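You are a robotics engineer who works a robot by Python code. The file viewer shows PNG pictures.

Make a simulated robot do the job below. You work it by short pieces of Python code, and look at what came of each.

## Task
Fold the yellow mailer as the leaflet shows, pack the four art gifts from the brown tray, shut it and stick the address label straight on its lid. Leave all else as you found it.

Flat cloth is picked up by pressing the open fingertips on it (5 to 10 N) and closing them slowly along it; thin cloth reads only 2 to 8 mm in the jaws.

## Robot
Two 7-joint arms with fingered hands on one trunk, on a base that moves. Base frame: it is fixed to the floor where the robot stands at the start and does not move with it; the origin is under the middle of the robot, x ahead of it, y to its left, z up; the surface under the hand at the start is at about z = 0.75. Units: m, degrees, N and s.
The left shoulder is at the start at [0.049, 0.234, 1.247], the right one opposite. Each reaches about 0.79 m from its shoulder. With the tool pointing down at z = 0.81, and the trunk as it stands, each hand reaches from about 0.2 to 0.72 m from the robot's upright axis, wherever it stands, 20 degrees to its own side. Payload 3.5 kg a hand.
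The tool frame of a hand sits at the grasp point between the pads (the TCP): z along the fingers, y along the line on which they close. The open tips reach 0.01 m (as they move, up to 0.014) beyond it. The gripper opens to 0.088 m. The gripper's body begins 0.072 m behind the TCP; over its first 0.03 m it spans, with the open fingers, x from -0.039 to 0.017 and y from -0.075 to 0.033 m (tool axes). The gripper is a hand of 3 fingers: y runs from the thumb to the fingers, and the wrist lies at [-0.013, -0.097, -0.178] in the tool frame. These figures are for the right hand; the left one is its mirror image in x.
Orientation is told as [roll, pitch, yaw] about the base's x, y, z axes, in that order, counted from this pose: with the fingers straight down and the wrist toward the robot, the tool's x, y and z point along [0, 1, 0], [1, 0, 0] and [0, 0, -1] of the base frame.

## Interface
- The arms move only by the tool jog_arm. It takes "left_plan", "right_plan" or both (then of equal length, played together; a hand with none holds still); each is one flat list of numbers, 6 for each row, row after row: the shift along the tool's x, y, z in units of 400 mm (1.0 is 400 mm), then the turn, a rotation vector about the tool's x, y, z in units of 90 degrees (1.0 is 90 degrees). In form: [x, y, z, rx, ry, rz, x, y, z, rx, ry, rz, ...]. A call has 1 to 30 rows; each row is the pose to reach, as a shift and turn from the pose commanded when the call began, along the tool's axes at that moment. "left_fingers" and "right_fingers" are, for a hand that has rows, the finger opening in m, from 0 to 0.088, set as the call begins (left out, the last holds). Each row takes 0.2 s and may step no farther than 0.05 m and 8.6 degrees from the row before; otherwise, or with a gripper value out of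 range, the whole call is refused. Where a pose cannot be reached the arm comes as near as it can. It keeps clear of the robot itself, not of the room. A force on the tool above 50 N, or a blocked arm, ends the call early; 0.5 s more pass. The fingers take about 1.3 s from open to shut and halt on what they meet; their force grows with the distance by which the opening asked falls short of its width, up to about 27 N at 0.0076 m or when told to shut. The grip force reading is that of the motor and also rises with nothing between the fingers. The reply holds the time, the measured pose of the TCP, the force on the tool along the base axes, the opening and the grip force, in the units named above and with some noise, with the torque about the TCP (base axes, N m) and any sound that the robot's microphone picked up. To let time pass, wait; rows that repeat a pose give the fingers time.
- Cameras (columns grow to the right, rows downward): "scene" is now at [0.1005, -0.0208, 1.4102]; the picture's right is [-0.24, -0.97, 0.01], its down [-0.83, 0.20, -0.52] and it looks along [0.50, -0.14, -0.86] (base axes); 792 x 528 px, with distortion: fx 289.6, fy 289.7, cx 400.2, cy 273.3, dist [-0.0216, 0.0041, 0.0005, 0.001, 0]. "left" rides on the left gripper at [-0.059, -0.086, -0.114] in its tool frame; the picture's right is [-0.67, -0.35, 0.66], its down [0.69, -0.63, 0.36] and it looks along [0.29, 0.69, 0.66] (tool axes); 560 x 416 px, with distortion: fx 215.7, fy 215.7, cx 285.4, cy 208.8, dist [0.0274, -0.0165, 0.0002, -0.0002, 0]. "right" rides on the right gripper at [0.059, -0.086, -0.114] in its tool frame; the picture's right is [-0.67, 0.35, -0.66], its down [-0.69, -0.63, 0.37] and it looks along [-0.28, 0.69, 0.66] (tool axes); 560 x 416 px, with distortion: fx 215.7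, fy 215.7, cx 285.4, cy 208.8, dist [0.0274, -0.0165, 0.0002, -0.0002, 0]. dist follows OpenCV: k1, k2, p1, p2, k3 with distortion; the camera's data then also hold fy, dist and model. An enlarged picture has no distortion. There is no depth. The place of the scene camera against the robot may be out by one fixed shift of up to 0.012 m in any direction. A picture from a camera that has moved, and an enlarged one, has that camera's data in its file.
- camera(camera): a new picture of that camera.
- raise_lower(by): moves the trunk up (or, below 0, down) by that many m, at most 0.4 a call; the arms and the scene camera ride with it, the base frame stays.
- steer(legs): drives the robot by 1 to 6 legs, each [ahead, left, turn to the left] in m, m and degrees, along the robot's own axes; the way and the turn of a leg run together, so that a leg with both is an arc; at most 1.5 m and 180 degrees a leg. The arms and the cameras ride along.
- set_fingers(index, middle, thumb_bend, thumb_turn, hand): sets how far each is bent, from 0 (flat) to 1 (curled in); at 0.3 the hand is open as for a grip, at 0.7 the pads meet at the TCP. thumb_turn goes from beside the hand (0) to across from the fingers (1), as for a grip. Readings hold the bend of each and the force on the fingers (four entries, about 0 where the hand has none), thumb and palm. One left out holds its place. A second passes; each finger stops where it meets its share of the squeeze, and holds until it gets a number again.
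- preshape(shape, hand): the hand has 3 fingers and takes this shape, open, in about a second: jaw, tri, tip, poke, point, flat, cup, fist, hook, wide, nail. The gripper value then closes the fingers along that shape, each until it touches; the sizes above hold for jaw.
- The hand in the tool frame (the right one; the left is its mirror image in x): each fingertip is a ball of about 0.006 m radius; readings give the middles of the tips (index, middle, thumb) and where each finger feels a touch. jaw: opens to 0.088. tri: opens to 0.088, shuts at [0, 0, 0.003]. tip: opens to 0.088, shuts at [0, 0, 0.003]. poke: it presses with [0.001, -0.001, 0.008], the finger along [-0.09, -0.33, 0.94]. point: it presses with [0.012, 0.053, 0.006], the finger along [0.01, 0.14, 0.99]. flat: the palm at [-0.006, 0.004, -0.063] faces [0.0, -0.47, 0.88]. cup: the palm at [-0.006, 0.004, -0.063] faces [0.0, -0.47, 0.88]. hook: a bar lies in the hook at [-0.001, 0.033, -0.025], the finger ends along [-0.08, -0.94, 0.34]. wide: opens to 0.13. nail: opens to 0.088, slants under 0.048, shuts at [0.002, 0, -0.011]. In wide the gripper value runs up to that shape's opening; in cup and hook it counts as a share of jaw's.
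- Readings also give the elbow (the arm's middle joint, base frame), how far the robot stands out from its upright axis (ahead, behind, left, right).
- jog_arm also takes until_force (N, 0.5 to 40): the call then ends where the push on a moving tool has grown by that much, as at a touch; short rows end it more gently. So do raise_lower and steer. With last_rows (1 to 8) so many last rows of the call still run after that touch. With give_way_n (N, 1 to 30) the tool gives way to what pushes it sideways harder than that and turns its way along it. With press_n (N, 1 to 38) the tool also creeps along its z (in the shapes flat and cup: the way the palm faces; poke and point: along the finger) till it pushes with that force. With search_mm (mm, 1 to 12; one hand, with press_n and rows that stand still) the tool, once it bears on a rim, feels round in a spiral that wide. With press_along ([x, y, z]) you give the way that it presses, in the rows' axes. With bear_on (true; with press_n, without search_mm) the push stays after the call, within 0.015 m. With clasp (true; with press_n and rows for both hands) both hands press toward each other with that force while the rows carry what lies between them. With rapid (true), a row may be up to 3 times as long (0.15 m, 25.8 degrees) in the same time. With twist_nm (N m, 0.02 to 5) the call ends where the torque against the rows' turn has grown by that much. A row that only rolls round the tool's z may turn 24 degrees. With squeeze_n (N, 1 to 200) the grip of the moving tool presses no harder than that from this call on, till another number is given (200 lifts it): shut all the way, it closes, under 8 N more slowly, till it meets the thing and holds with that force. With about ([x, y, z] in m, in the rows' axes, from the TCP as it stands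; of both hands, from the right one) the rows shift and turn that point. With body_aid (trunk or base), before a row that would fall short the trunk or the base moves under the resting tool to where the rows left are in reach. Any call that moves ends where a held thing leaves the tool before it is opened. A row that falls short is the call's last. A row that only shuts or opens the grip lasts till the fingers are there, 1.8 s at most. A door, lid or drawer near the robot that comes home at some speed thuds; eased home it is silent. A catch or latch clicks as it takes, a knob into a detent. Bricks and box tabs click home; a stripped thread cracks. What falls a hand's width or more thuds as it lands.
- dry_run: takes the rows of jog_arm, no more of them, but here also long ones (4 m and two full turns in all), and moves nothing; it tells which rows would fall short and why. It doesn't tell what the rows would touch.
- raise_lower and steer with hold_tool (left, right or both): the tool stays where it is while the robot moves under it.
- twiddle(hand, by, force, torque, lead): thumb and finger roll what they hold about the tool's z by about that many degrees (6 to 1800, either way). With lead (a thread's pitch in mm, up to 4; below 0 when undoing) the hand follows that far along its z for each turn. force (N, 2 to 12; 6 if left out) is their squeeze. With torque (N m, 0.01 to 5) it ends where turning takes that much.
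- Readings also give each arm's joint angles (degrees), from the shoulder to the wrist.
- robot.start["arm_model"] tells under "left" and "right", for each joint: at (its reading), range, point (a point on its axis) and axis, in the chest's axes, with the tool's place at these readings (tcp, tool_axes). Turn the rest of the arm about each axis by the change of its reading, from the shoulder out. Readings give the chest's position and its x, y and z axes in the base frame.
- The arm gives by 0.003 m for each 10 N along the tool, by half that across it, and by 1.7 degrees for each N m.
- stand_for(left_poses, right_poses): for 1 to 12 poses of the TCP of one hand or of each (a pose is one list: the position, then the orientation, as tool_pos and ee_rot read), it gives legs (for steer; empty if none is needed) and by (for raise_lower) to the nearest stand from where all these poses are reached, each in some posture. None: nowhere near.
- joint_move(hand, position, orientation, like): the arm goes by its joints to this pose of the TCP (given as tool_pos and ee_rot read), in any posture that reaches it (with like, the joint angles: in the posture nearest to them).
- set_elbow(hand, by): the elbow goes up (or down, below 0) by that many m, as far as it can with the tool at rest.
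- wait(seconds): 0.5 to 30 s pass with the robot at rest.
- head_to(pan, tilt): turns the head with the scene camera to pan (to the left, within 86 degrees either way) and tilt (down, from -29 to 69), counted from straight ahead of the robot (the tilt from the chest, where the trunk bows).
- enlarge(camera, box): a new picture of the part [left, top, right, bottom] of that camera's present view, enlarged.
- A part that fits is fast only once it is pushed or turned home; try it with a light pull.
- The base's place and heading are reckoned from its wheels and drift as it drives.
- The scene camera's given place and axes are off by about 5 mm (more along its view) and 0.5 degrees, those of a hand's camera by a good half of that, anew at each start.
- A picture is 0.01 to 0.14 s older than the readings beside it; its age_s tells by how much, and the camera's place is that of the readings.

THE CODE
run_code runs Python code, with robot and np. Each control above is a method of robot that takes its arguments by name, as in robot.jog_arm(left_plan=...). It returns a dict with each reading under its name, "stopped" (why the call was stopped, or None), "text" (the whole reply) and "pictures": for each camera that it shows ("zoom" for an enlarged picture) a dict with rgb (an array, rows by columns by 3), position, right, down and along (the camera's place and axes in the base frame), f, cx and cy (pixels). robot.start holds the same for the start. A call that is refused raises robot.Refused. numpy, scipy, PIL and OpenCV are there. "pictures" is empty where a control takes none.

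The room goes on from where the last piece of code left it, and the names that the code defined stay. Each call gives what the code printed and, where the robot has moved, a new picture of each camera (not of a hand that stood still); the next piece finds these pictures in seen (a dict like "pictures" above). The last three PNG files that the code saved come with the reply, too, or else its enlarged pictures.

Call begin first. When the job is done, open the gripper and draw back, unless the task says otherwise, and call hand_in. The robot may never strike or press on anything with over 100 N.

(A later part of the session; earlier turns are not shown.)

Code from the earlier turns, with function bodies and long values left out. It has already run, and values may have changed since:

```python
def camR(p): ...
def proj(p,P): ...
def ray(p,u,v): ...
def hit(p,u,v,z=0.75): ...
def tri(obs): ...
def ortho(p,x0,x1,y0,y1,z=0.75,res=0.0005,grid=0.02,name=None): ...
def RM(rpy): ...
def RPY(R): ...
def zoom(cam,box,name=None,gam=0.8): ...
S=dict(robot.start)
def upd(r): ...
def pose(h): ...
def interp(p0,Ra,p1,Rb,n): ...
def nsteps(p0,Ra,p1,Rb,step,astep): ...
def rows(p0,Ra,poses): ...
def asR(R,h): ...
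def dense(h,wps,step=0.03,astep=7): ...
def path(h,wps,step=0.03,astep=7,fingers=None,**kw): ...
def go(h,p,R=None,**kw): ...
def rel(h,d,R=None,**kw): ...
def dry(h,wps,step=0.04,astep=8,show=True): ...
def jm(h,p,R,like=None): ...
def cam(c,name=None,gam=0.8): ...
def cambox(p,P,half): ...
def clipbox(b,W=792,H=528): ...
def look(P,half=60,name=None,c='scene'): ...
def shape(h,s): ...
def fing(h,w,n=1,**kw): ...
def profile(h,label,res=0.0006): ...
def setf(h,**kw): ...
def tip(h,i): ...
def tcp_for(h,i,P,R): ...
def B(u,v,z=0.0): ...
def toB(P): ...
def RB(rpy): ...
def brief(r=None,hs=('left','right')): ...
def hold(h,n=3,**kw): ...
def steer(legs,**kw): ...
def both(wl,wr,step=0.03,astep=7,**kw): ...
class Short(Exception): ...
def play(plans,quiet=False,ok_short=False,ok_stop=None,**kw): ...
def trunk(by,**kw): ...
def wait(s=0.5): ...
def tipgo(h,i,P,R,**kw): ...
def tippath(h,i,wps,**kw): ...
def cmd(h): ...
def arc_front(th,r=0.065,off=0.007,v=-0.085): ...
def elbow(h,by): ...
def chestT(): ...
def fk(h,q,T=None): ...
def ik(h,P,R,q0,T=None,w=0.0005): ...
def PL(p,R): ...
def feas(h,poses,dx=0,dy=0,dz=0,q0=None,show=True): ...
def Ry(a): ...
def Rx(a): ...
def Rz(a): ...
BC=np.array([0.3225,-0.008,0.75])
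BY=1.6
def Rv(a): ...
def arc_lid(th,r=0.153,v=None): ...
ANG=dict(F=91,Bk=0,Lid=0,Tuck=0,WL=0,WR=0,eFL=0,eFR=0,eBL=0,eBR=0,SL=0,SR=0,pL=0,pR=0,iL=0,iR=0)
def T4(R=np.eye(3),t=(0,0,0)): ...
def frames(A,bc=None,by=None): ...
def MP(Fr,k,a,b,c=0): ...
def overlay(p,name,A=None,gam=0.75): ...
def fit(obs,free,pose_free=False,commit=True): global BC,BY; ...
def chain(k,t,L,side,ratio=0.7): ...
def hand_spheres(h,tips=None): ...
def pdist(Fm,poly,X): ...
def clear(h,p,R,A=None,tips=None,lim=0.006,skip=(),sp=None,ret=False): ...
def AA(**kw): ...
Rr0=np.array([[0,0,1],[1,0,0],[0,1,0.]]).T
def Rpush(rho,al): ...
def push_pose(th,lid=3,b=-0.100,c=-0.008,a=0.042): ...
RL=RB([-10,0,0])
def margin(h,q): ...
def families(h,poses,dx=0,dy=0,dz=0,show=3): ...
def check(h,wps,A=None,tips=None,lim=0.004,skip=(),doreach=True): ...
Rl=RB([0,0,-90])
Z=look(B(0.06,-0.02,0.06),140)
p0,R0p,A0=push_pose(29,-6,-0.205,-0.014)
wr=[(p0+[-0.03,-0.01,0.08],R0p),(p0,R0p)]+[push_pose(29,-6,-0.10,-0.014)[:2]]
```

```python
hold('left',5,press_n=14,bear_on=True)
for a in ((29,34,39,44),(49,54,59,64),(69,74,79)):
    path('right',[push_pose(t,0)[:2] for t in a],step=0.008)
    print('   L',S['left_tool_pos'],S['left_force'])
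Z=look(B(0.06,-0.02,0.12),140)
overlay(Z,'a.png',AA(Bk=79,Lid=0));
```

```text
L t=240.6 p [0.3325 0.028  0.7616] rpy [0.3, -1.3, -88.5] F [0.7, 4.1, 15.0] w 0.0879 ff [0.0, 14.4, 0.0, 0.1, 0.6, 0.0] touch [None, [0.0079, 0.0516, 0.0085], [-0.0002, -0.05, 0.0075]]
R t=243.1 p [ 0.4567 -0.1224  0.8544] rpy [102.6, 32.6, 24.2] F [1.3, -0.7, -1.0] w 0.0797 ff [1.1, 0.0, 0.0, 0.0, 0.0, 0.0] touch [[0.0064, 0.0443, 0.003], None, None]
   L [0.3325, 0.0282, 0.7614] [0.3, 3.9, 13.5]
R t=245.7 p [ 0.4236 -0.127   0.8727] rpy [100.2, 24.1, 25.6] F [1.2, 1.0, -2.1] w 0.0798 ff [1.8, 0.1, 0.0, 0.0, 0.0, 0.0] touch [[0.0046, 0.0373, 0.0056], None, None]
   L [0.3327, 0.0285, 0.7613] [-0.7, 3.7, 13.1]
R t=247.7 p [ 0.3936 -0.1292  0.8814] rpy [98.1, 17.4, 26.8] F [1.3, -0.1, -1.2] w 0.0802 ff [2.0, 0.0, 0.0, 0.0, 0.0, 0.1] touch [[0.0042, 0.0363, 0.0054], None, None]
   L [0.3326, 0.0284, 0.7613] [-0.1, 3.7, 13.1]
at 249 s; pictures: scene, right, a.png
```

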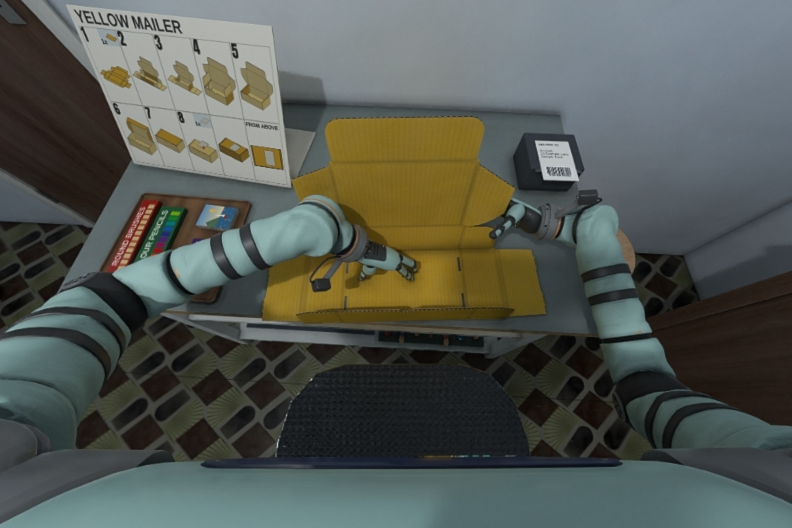

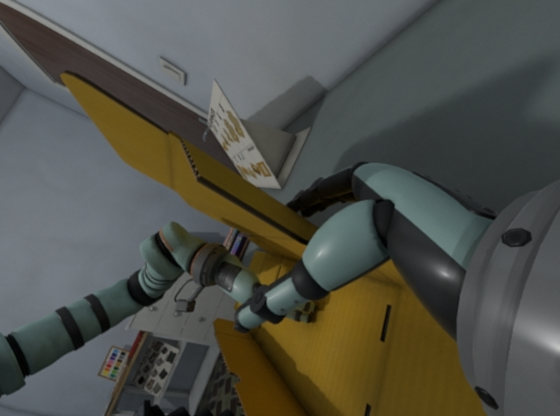

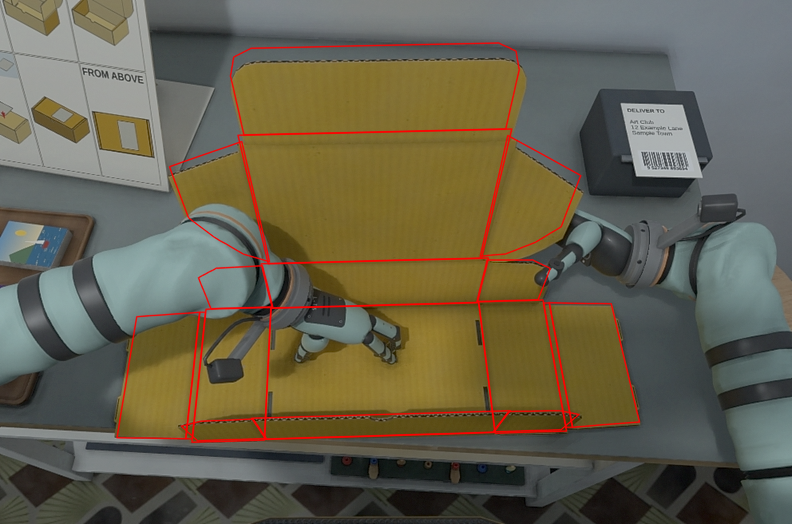

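```python
path('right',[push_pose(t,0)[:2] for t in (72,64,56,48,43)],step=0.012)
ANG.update(Bk=45,Lid=-3)
wl=[(B(0.0,0.035,0.11),Rl),(B(-0.04,0.02,0.12),RB([-5,0,-45])),(B(-0.074,-0.01,0.11),RL),(B(-0.074,-0.01,0.02),RL)]
t,ok=check('left',wl)
if ok:
    path('left',wl[:3],quiet=True)
Z=look(B(0.06,-0.02,0.08),140)
overlay(Z,'a.png');
```

```text
R t=253.6 p [ 0.459  -0.1225  0.8527] rpy [102.6, 32.6, 23.8] F [0.4, -0.3, -0.4] w 0.0804 ff [0.1, 0.1, 0.0, 0.1, 0.1, 0.1] touch None
check left {} every row is in reach
at 261 s; pictures: scene, right, left, a.png
```

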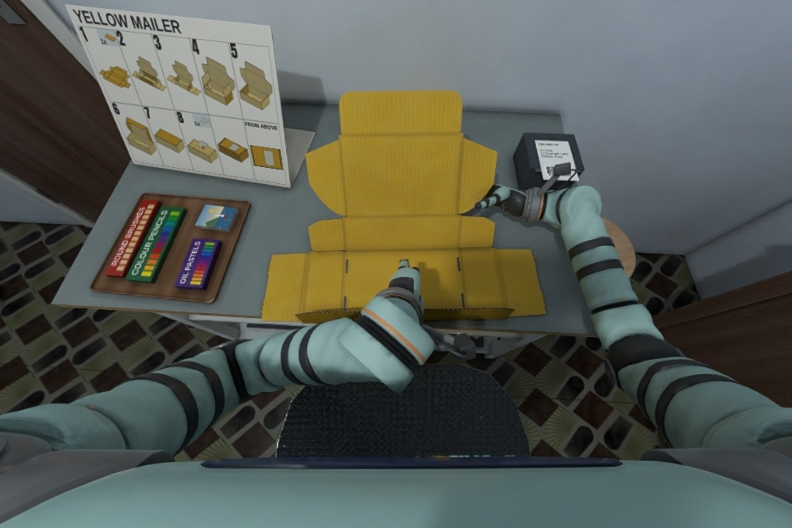

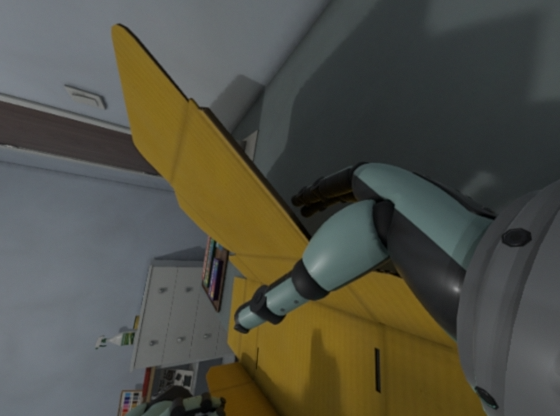

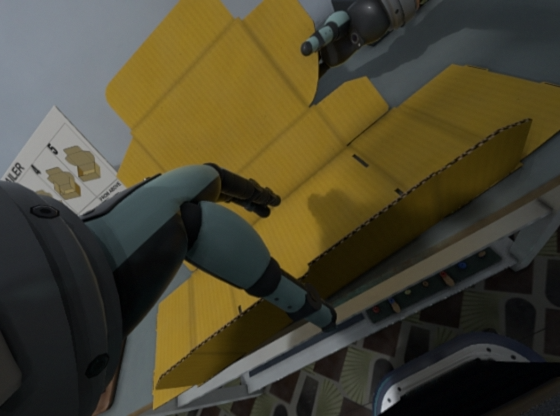

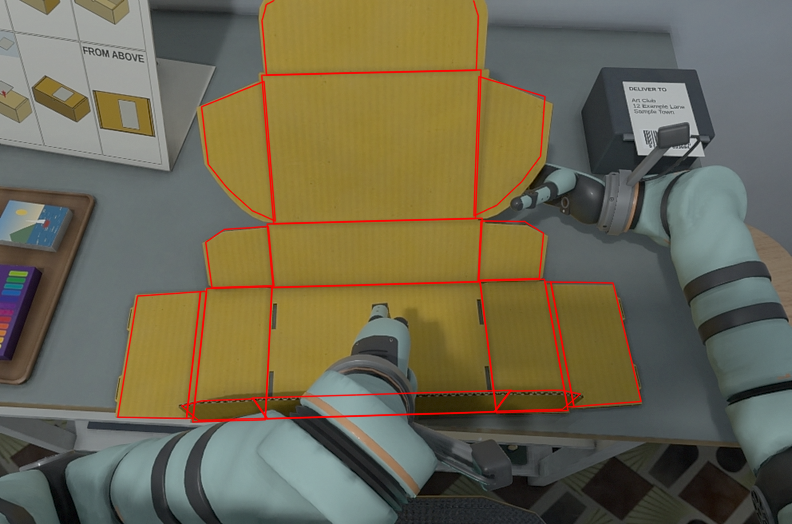

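```python
go('left',B(-0.074,-0.01,0.016),RL,step=0.012)
hold('left',8,press_n=14,bear_on=True)
for a in ((50,58,66,74,82),(87,92,97),(102,106,110)):
    path('right',[push_pose(t,1)[:2] for t in a],step=0.008)
    print('   L',S['left_tool_pos'],S['left_force'])
Z=look(B(0.0,-0.02,0.12),150)
overlay(Z,'a.png',AA(Bk=110,Lid=2));
```

```text
L t=264.6 p [ 0.2487 -0.0195  0.7664] rpy [-9.8, 0.0, 1.6] F [-0.6, 0.9, 0.9] w 0.0877 ff [0.1, 0.0, 0.0, 0.1, 0.0, 0.0] touch None
L t=266.9 p [ 0.2473 -0.021   0.7633] rpy [-9.9, -1.3, 1.6] F [-2.9, 3.4, 14.6] w 0.0878 ff [0.1, 14.6, 0.0, 0.0, 0.0, 0.0] touch [None, [0.0135, 0.0531, 0.0084], None]
R t=270.4 p [ 0.387  -0.1281  0.8822] rpy [97.1, 16.0, 26.5] F [0.6, 0.3, -0.1] w 0.0799 ff [1.5, 0.0, 0.0, 0.1, 0.1, 0.0] touch [[0.0033, 0.0351, 0.0057], None, None]
   L [0.2471, -0.0208, 0.763] [-3.2, 4.1, 15.0]
R t=272.5 p [ 0.3551 -0.1294  0.8793] rpy [94.6, 9.7, 27.0] F [1.9, 1.6, -1.3] w 0.0798 ff [1.5, 0.0, 0.0, 0.1, 0.0, 0.0] touch [[0.0035, 0.0359, 0.0058], None, None]
   L [0.2476, -0.0208, 0.7628] [-3.0, 4.2, 15.2]
R t=274.5 p [ 0.3284 -0.1335  0.8695] rpy [92.1, 3.7, 28.1] F [0.1, -0.8, 0.4] w 0.0802 ff [1.1, 0.3, 0.0, 0.0, 0.1, 0.1] touch [[0.0032, 0.0386, 0.0058], None, None]
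   L [0.2473, -0.0209, 0.7626] [-2.3, 3.0, 14.1]
at 276 s; pictures: scene, right, left, a.png
```

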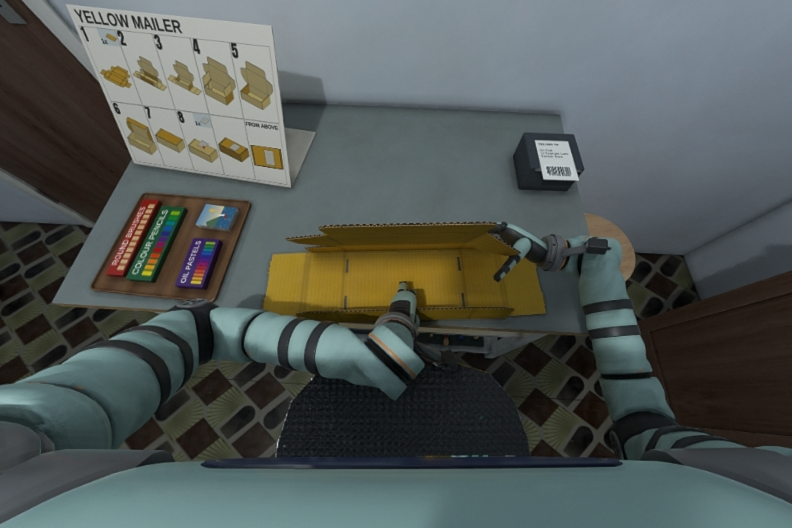

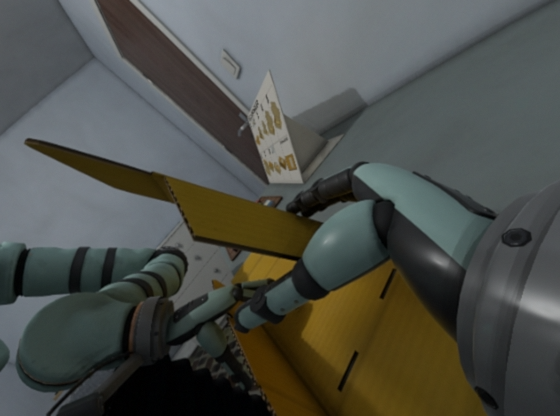

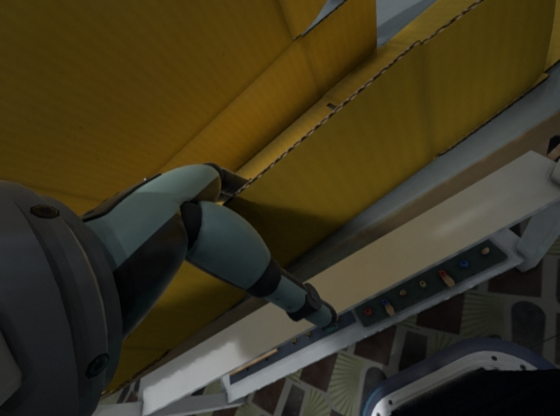

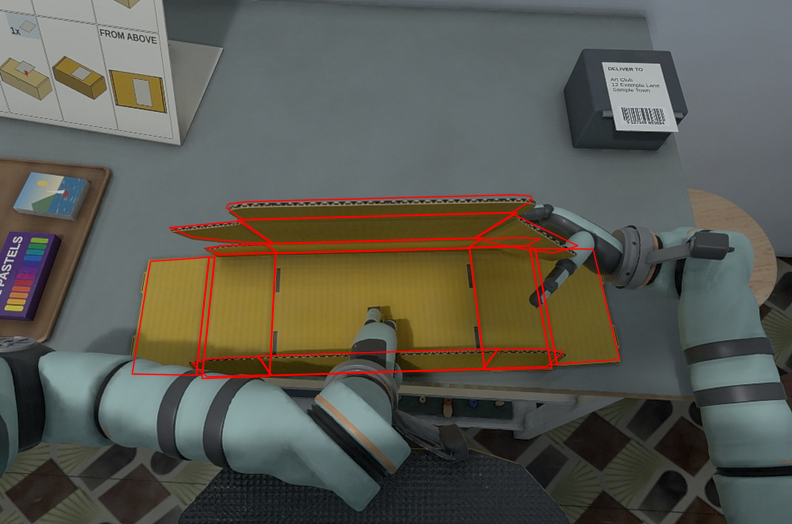

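```python
path('right',[push_pose(t,1)[:2] for t in (114,118,121,124)],step=0.008)
zoom('right',[0,60,420,400],'b.png',0.6)
path('right',[push_pose(t,1)[:2] for t in (118,110,102,94,86,78,72)],step=0.008)
Z=look(B(0.05,-0.02,0.12),150)
overlay(Z,'a.png',AA(Bk=90,Lid=0));
```

```text
R t=279.8 p [ 0.3027 -0.1344  0.8522] rpy [89.1, -1.6, 29.1] F [1.8, 0.1, 0.9] w 0.0804 ff [0.9, 0.4, 0.1, 0.0, 0.1, 0.0] touch [[0.0018, 0.0361, 0.0071], [-0.0116, 0.0473, 0.0045], None]
R t=284.6 p [ 0.4083 -0.1276  0.8787] rpy [99.2, 20.5, 26.4] F [-0.4, 0.0, -1.4] w 0.0821 ff [0.0, 0.0, 0.1, 0.0, 0.4, 0.0] touch None
at 285 s; pictures: scene, right, b.png, a.png
```

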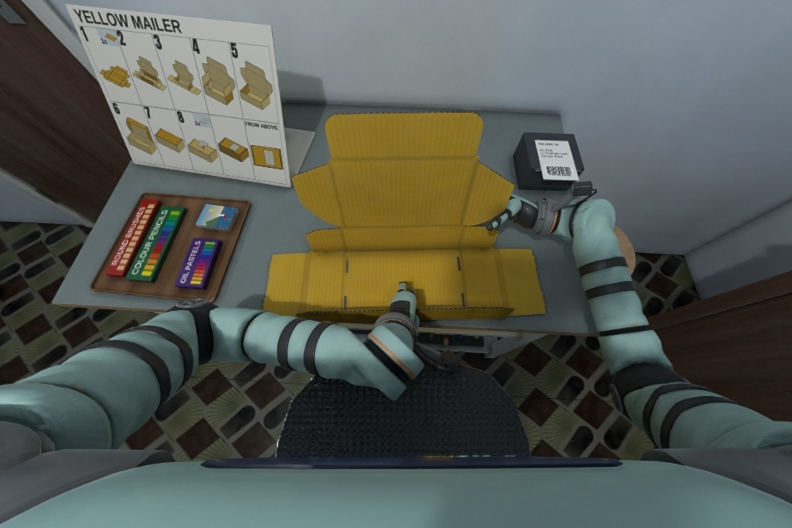

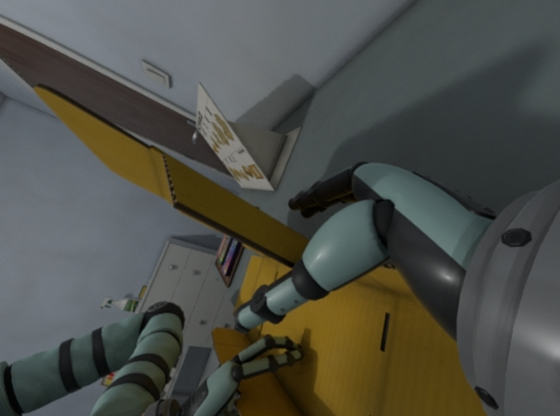

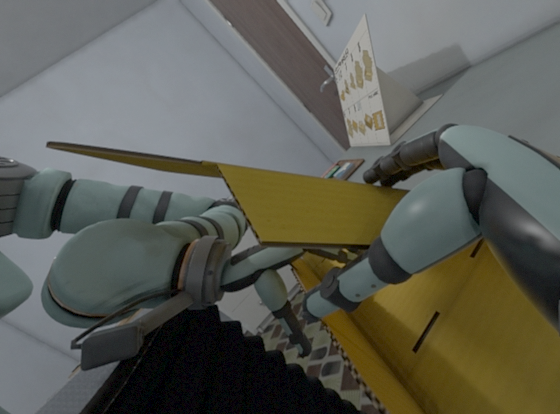

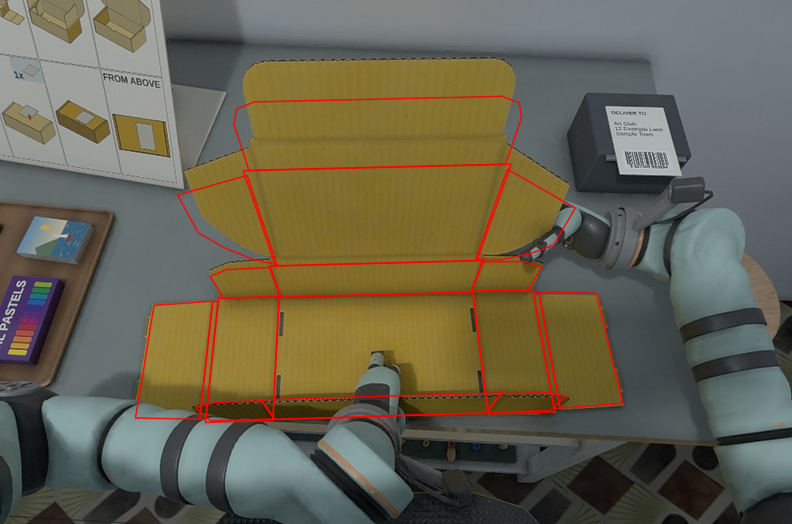

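```python
path('right',[push_pose(t,1)[:2] for t in (77,82)],step=0.008)
Z=look(B(0.05,-0.02,0.12),150,'b.png')
overlay(Z,'a.png',AA(Bk=88,Lid=0));
```

```text
R t=285.8 p [ 0.3849 -0.1276  0.8801] rpy [97.1, 16.0, 26.5] F [-0.6, -0.2, -0.1] w 0.0876 ff [0.0, 0.2, 0.0, 0.1, 0.0, 0.0] touch None
at 286 s; pictures: scene, right, b.png, a.png
```

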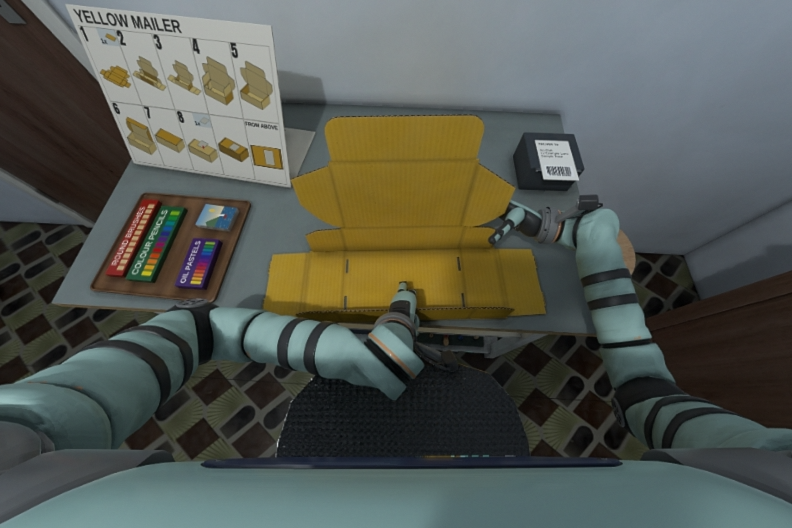

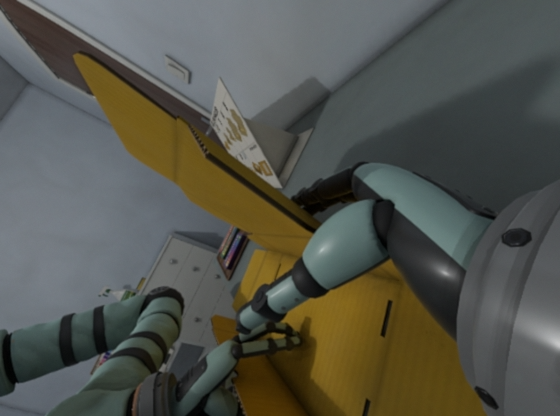

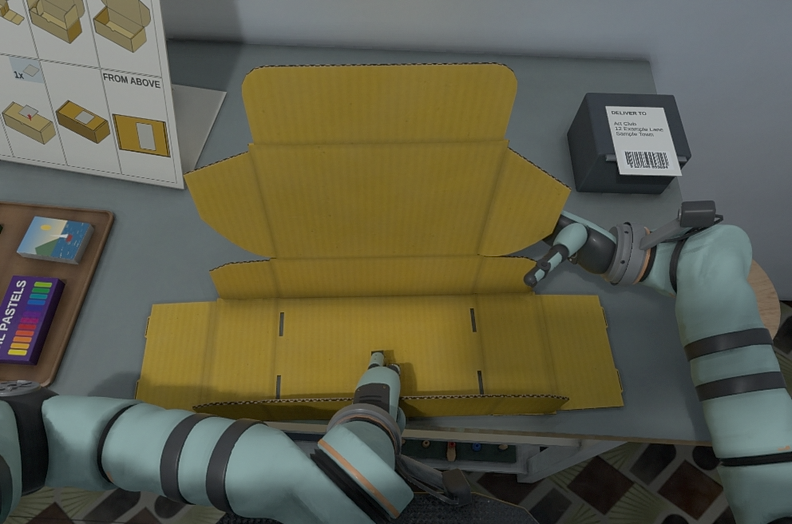

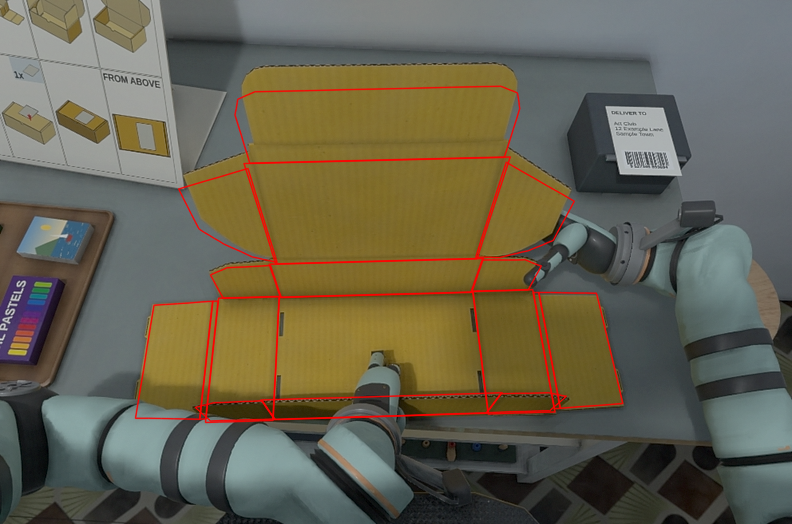

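```python
path('right',[push_pose(t,1)[:2] for t in (90,98,106,114,120,124,128,132)],step=0.008)
zoom('right',[0,60,420,400],'b.png',0.6)
path('right',[push_pose(t,1)[:2] for t in (126,118,110,102,94,86,81)],step=0.008)
Z=look(B(0.05,-0.02,0.12),150)
overlay(Z,'a.png',AA(Bk=90,Lid=0));
```

```text
R t=290.1 p [ 0.2922 -0.134   0.8428] rpy [87.8, -4.7, 29.3] F [1.6, 1.0, 1.1] w 0.0877 ff [0.0, 2.4, 0.1, 0.0, 0.5, 0.1] touch [None, [-0.012, 0.0486, 0.0033], [0.006, -0.031, -0.033]]
R t=294.2 p [ 0.3861 -0.1285  0.88  ] rpy [97.5, 16.7, 26.7] F [0.0, -0.1, 0.6] w 0.0878 ff [0.0, 0.1, 0.1, 0.0, 0.4, 0.0] touch [None, None, [0.0092, -0.0309, -0.0385]]
at 294 s; pictures: scene, b.png, a.png
```

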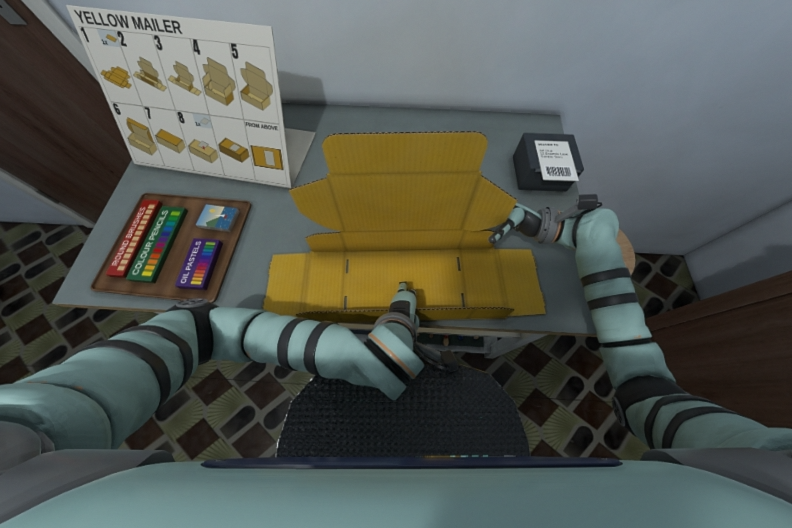

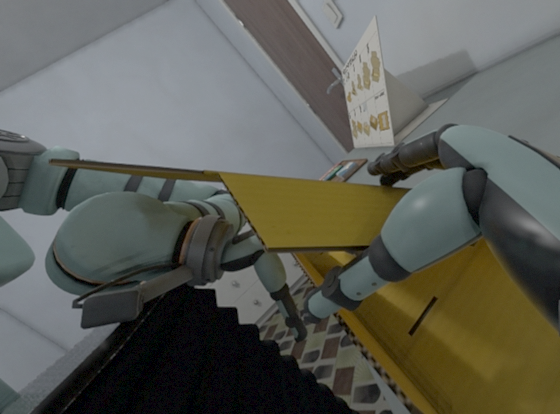

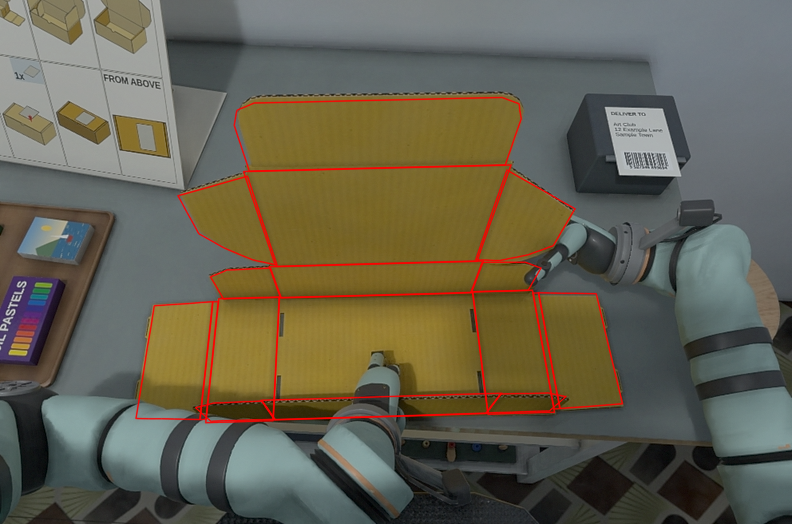

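```python
p,R,A=push_pose(87,1,-0.10,-0.012); p2,_,_=push_pose(87,1,-0.22,-0.012)
path('right',[(p,R),(p2,R)],step=0.015)
Z=look(B(0.05,-0.02,0.12),150,'b.png')
ANG.update(Bk=90,Lid=0)
overlay(Z,'a.png');
ZRr=cam('right'); overlay(ZRr,'c.png');
```

```text
R t=296.6 p [ 0.385  -0.2484  0.8825] rpy [96.0, 14.0, 26.9] F [0.1, 0.6, 0.2] w 0.0878 ff [0.0, 0.0, 0.0, 0.1, 0.0, 0.0] touch None
at 297 s; pictures: scene, right, b.png, a.png, c.png
```

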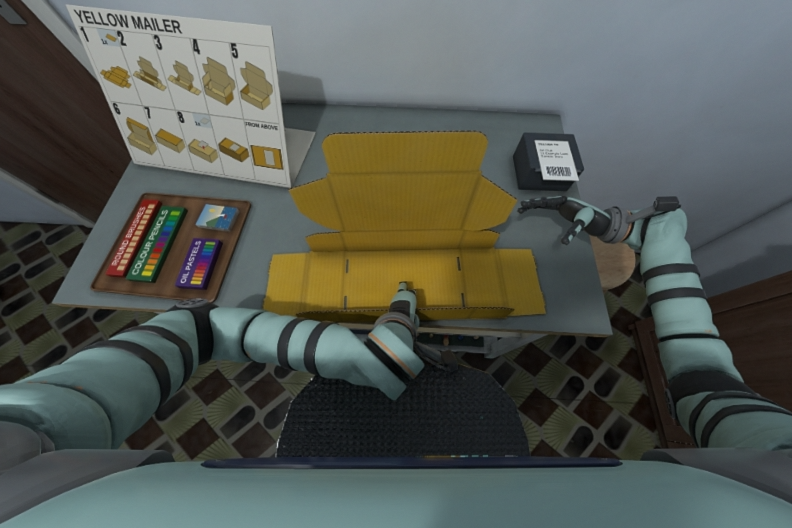

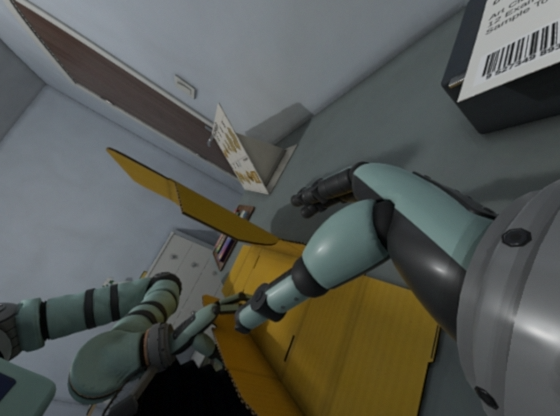

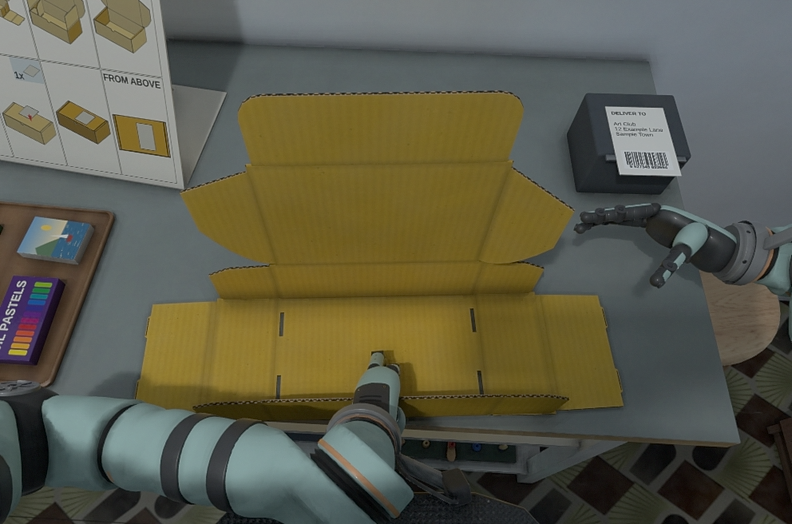

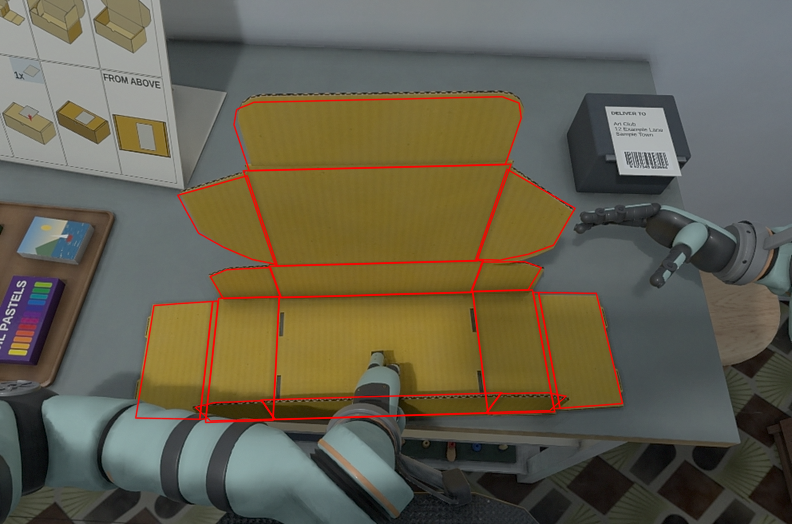

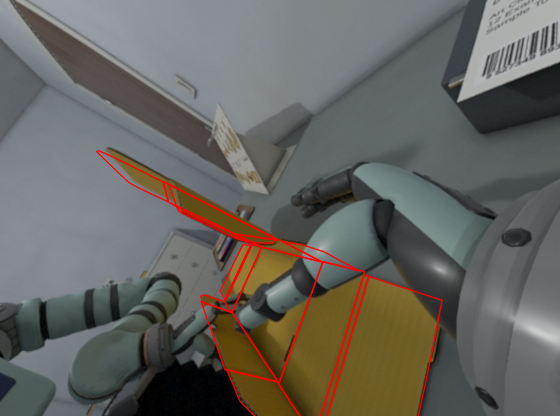

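```python
ANG.update(Bk=89.5,Lid=0,Tuck=-3)
shape('right','point'); wait(0.5); print(S['right_fingertips'])
def Mir(R):
    # mirror a right-hand orientation (box frame) into the left hand's
    M=np.diag([1,-1,1.]); return M@R@np.diag([-1,1,1.])
def Rside(h,beta,tilt=15,rho=90):
    R=Rx(-tilt)@Ry(90-rho)@Rr0@Rx(beta+23.6)
    return Rz(BY)@(R if h=='right' else Mir(R))
def ear_pose(h,which,phi,beta,r=0.053,z=0.036,off=0.0075,tilt=15):
    s=-1 if h=='right' else 1; k='e'+which+('R' if s<0 else 'L'); A=AA(**{k:phi})
    P=MP(frames(A),k,z if which=='B' else -z,s*r,-off); R=Rside(h,beta,tilt)
    return tcp_for(h,0,P,R),R,A
psB=[];psF=[]
for phi,beta in((-12,25),(0,25),(30,20),(60,10),(90,5),(125,0)):
    p,R,A=ear_pose('right','B',phi,beta); psB.append((p,R)); print('B',phi,clear('right',p,R,A,lim=0.004))
for phi,beta in((-12,-20),(0,-20),(30,-10),(60,0),(90,5),(125,5)):
    p,R,A=ear_pose('right','F',phi,beta); A['eBR']=88; psF.append((p,R)); print('F',phi,clear('right',p,R,A,lim=0.004))
feas('right',psB);feas('right',psF);
```

```text
point [0.27, 0.96, 1.0, 0.58] [[0.012, 0.0518, 0.001], [-0.0087, -0.0061, -0.0439], [0.015, 0.0272, -0.0229]] 0.0001
[[0.011, 0.049, 0.002], [-0.0081, -0.0062, -0.0478], [0.0152, 0.0259, -0.022]]
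B -12 {'eBR:indextip': 0}
B 0 {'eBR:indextip': 1}
B 30 {'eBR:indextip': 1}
B 60 {'eBR:indextip': 0}
B 90 {'eBR:indextip': 1}
B 125 {'eBR:index3': 3, 'eBR:indextip': 1}
F -12 {'eFR:index2': -7, 'eFR:index3': -6, 'eFR:indextip': 0}
F 0 {'eFR:index2': -3, 'eFR:index3': -3, 'eFR:indextip': 1}
F 30 {'eFR:index2': 1, 'eFR:index3': 1, 'eFR:indextip': 1}
F 60 {'eFR:index3': 4, 'eFR:indextip': 0}
F 90 {'eFR:indextip': 1}
F 125 {'eFR:indextip': 1}
    right [ 0.395 -0.217  0.786] err 0.0000 0.0 [  39.   28.   -7.   41.  150. -132.   30.] elb [ 0.21 -0.35  0.93] wr [ 0.47 -0.4   0.82]
    right [ 0.384 -0.22   0.786] err 0.0000 0.0 [  36.   29.   -7.   46.  150. -132.   31.] elb [ 0.19 -0.36  0.92] wr [ 0.46 -0.41  0.82]
    right [ 0.353 -0.215  0.786] err 0.0000 0.0 [  24.   29.   -2.   64.  145. -123.   33.] elb [ 0.13 -0.37  0.89] wr [ 0.41 -0.41  0.82]
    right [ 0.325 -0.193  0.784] err 0.0000 0.0 [  12.   23.    5.   82.  134. -112.   32.] elb [ 0.07 -0.36  0.86] wr [ 0.35 -0.39  0.82]
    right [ 0.311 -0.164  0.783] err 0.0000 0.0 [   6.   18.    6.   91.  126. -105.   32.] elb [ 0.03 -0.33  0.85] wr [ 0.32 -0.36  0.82]
    right [ 0.313 -0.129  0.782] err 0.0000 0.0 [  3.  11.   6.  96. 117. -99.  31.] elb [ 0.02 -0.3   0.84] wr [ 0.3  -0.33  0.82]
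    right [ 0.182 -0.191  0.778] err 0.0000 0.0 [-29.   5.  16. 114. 123. -92.  13.] elb [-0.15 -0.26  0.89] wr [ 0.1  -0.37  0.81]
    right [ 0.193 -0.193  0.778] err 0.0000 0.0 [-27.   5.  16. 113. 122. -92.  13.] elb [-0.15 -0.27  0.88] wr [ 0.11 -0.38  0.81]
    right [ 0.222 -0.197  0.78 ] err 0.0000 0.0 [-18.  14.  13. 107. 125. -95.  21.] elb [-0.1  -0.32  0.87] wr [ 0.18 -0.39  0.82]
    right [ 0.247 -0.188  0.781] err 0.0000 0.0 [  -8.   20.    8.  101.  128. -100.   26.] elb [-0.05 -0.35  0.86] wr [ 0.24 -0.39  0.82]
    right [ 0.259 -0.166  0.782] err 0.0000 0.0 [  -3.   21.    4.   99.  128. -101.   29.] elb [-0.02 -0.35  0.86] wr [ 0.27 -0.36  0.82]
    right [ 0.253 -0.134  0.782] err 0.0000 0.0 [ -5.  17.   1. 102. 122. -99.  30.] elb [-0.03 -0.33  0.85] wr [ 0.26 -0.33  0.82]
at 299 s; pictures: scene, right
```

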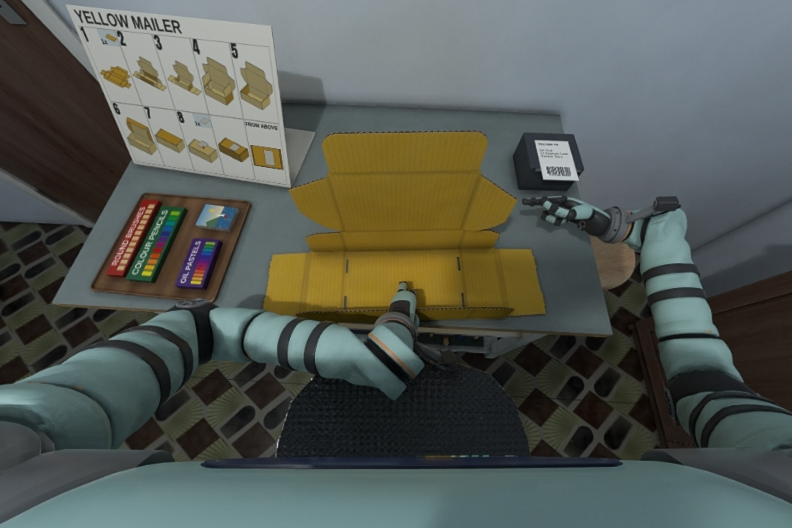

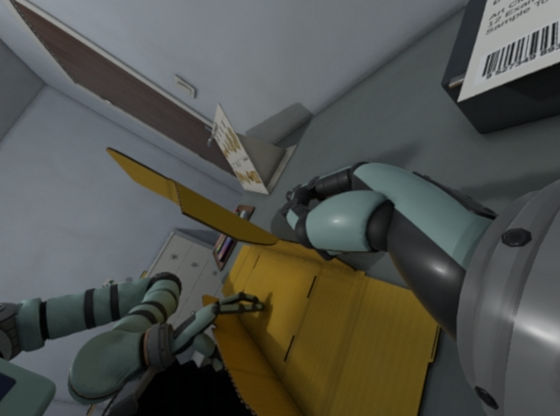

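```python
def ear_path(h,which,phis,**kw):
    be=(lambda p:np.interp(p,[-20,0,60,125],[12,12,6,0])) if which=='B' else (lambda p:np.interp(p,[-25,0,30,60,90,125],[-26,-24,-12,0,5,5]))
    return [ear_pose(h,which,p,be(p),**kw)[:2] for p in phis]
w=ear_path('right','B',[-15])
w=[(w[0][0]+[0.0,-0.04,0.03],w[0][1])]+w
t,ok=check('right',w)
assert ok and not [k for k in t if t[k][0]<1]
path('right',w,step=0.02)
for ph in((0,10,20,30,40),(50,60,70,80,90),(100,110,118,126)):
    path('right',ear_path('right','B',ph),step=0.008)
Z1=look(B(0.02,-0.12,0.04),55,'a.png')
path('right',ear_path('right','B',(115,100,85,70)),step=0.012)
Z=look(B(0.02,-0.12,0.04),55); overlay(Z,'b.png',AA(eBR=88));
```

```text
check right {} every row is in reach
R t=300.6 p [ 0.3887 -0.2092  0.7834] rpy [78.0, 8.7, 36.1] F [0.1, 0.1, 0.3] w 0.0001 ff [0.1, 0.1, 0.0, 0.0, 0.0, 0.1] touch None
R t=303.0 p [ 0.3401 -0.2035  0.7835] rpy [77.1, 7.6, 32.2] F [2.1, -2.6, -0.7] w 0.0806 ff [3.1, 0.1, 0.0, 0.0, 0.1, 0.0] touch [[0.0119, 0.0522, 0.0018], None, None]
R t=305.7 p [ 0.3028 -0.161   0.7823] rpy [76.7, 6.7, 27.7] F [0.3, -1.0, 0.4] w 0.0806 ff [0.9, 0.1, 0.0, 0.0, 0.0, 0.0] touch [[0.0154, 0.0567, 0.0046], None, None]
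R t=307.4 p [ 0.3112 -0.1273  0.7828] rpy [76.4, 5.9, 24.7] F [-0.7, -1.9, -0.4] w 0.0 ff [1.1, 0.0, 0.0, 0.0, 0.0, 0.1] touch [[0.0154, 0.06, 0.0034], None, None]
R t=309.4 p [ 0.313 -0.183  0.784] rpy [76.6, 7.0, 29.3] F [-0.6, -0.2, -0.1] w 0.0 ff [0.0, 0.0, 0.0, 0.0, 0.0, 0.0] touch None
at 309 s; pictures: scene, right, a.png, b.png
```

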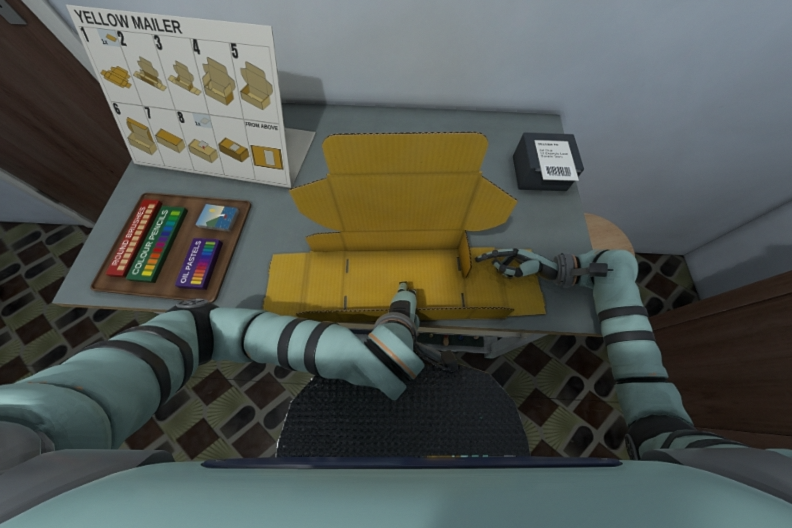

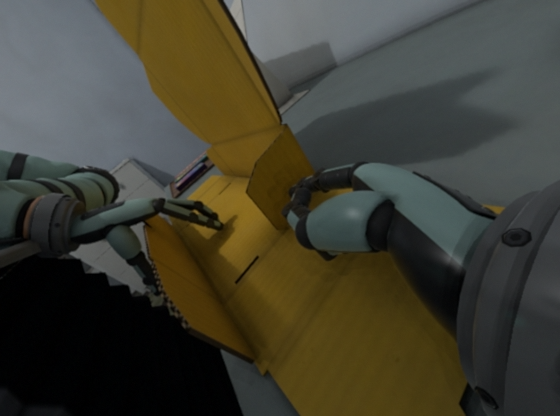

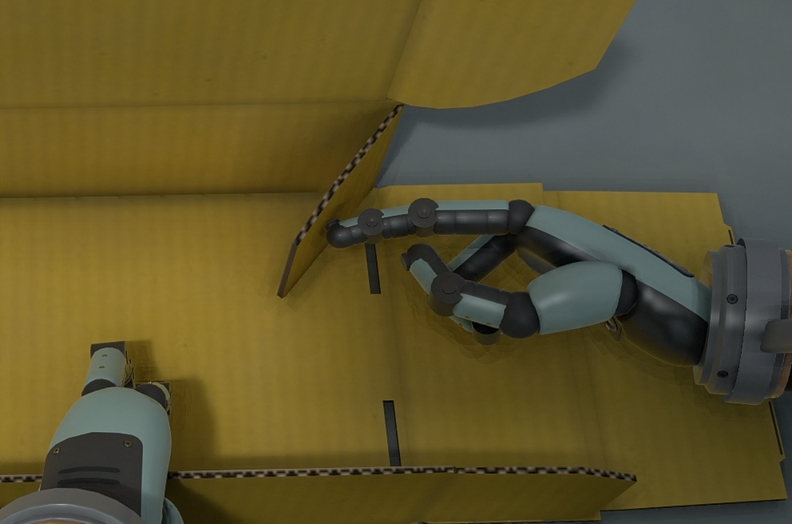

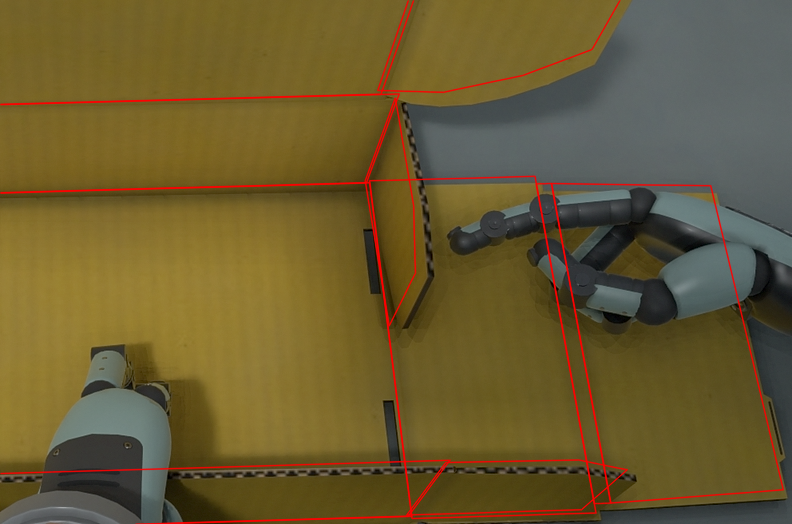

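```python
print([toB(hit(Z,*uv,0.752)) for uv in((368,229),(376,293),(389,401),(719,193),(785,498))])
BC=BC+np.array([-0.003,-0.002,0]); ANG['eBR']=84
w=ear_path('right','F',[-25])
p,R=cmd('right')
w=[(p+[0,-0.06,0.0],R),(w[0][0]+[0.01,-0.055,0.0],w[0][1])]+w
t,ok=check('right',w)
assert ok and not [k for k in t if t[k][0]<0]
path('right',w,step=0.02)
for ph in((-12,0,10,20,30,40),(50,60,70,80,90),(100,110,118,128)):
    path('right',ear_path('right','F',ph),step=0.008)
Z1=look(B(-0.02,-0.12,0.04),55,'a.png')
path('right',ear_path('right','F',(115,100,85,70)),step=0.012)
Z=look(B(-0.02,-0.12,0.04),55); overlay(Z,'b.png',AA(eFR=88));
```

```text
[array([ 0.0544, -0.12  ,  0.002 ]), array([ 0.0224, -0.12  ,  0.002 ]), array([-0.0286, -0.1199,  0.002 ]), array([ 0.0679, -0.2836,  0.002 ]), array([-0.0766, -0.2805,  0.002 ])]
check right {} every row is in reach
R t=313.0 p [ 0.1637 -0.1813  0.7746] rpy [74.6, -0.7, -0.6] F [-0.7, 0.1, -0.8] w 0.0 ff [0.0, 0.0, 0.1, 0.0, 0.0, 0.0] touch None
R t=316.6 p [ 0.2259 -0.1944  0.7806] rpy [75.8, 4.1, 16.5] F [-0.1, -1.1, 0.4] w 0.0805 ff [0.9, 0.0, 0.0, 0.0, 0.0, 0.0] touch [[0.0147, 0.0571, 0.0034], None, None]
R t=318.9 p [ 0.2514 -0.1668  0.7788] rpy [76.7, 7.1, 29.5] F [0.3, -0.5, 0.1] w 0.0 ff [0.9, 0.0, 0.1, 0.0, 0.0, 0.1] touch [[0.0159, 0.0598, 0.0026], None, None]
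R t=320.8 p [ 0.2422 -0.1334  0.7819] rpy [76.7, 7.1, 29.5] F [0.9, -1.4, 0.1] w 0.0806 ff [1.3, 0.0, 0.0, 0.1, 0.0, 0.0] touch [[0.0122, 0.0516, 0.0042], None, None]
R t=322.9 p [ 0.246  -0.1817  0.7812] rpy [76.5, 6.5, 26.1] F [0.9, -0.4, -0.7] w 0.0 ff [0.0, 0.0, 0.0, 0.0, 0.1, 0.0] touch None
at 323 s; pictures: scene, right, a.png, b.png
```

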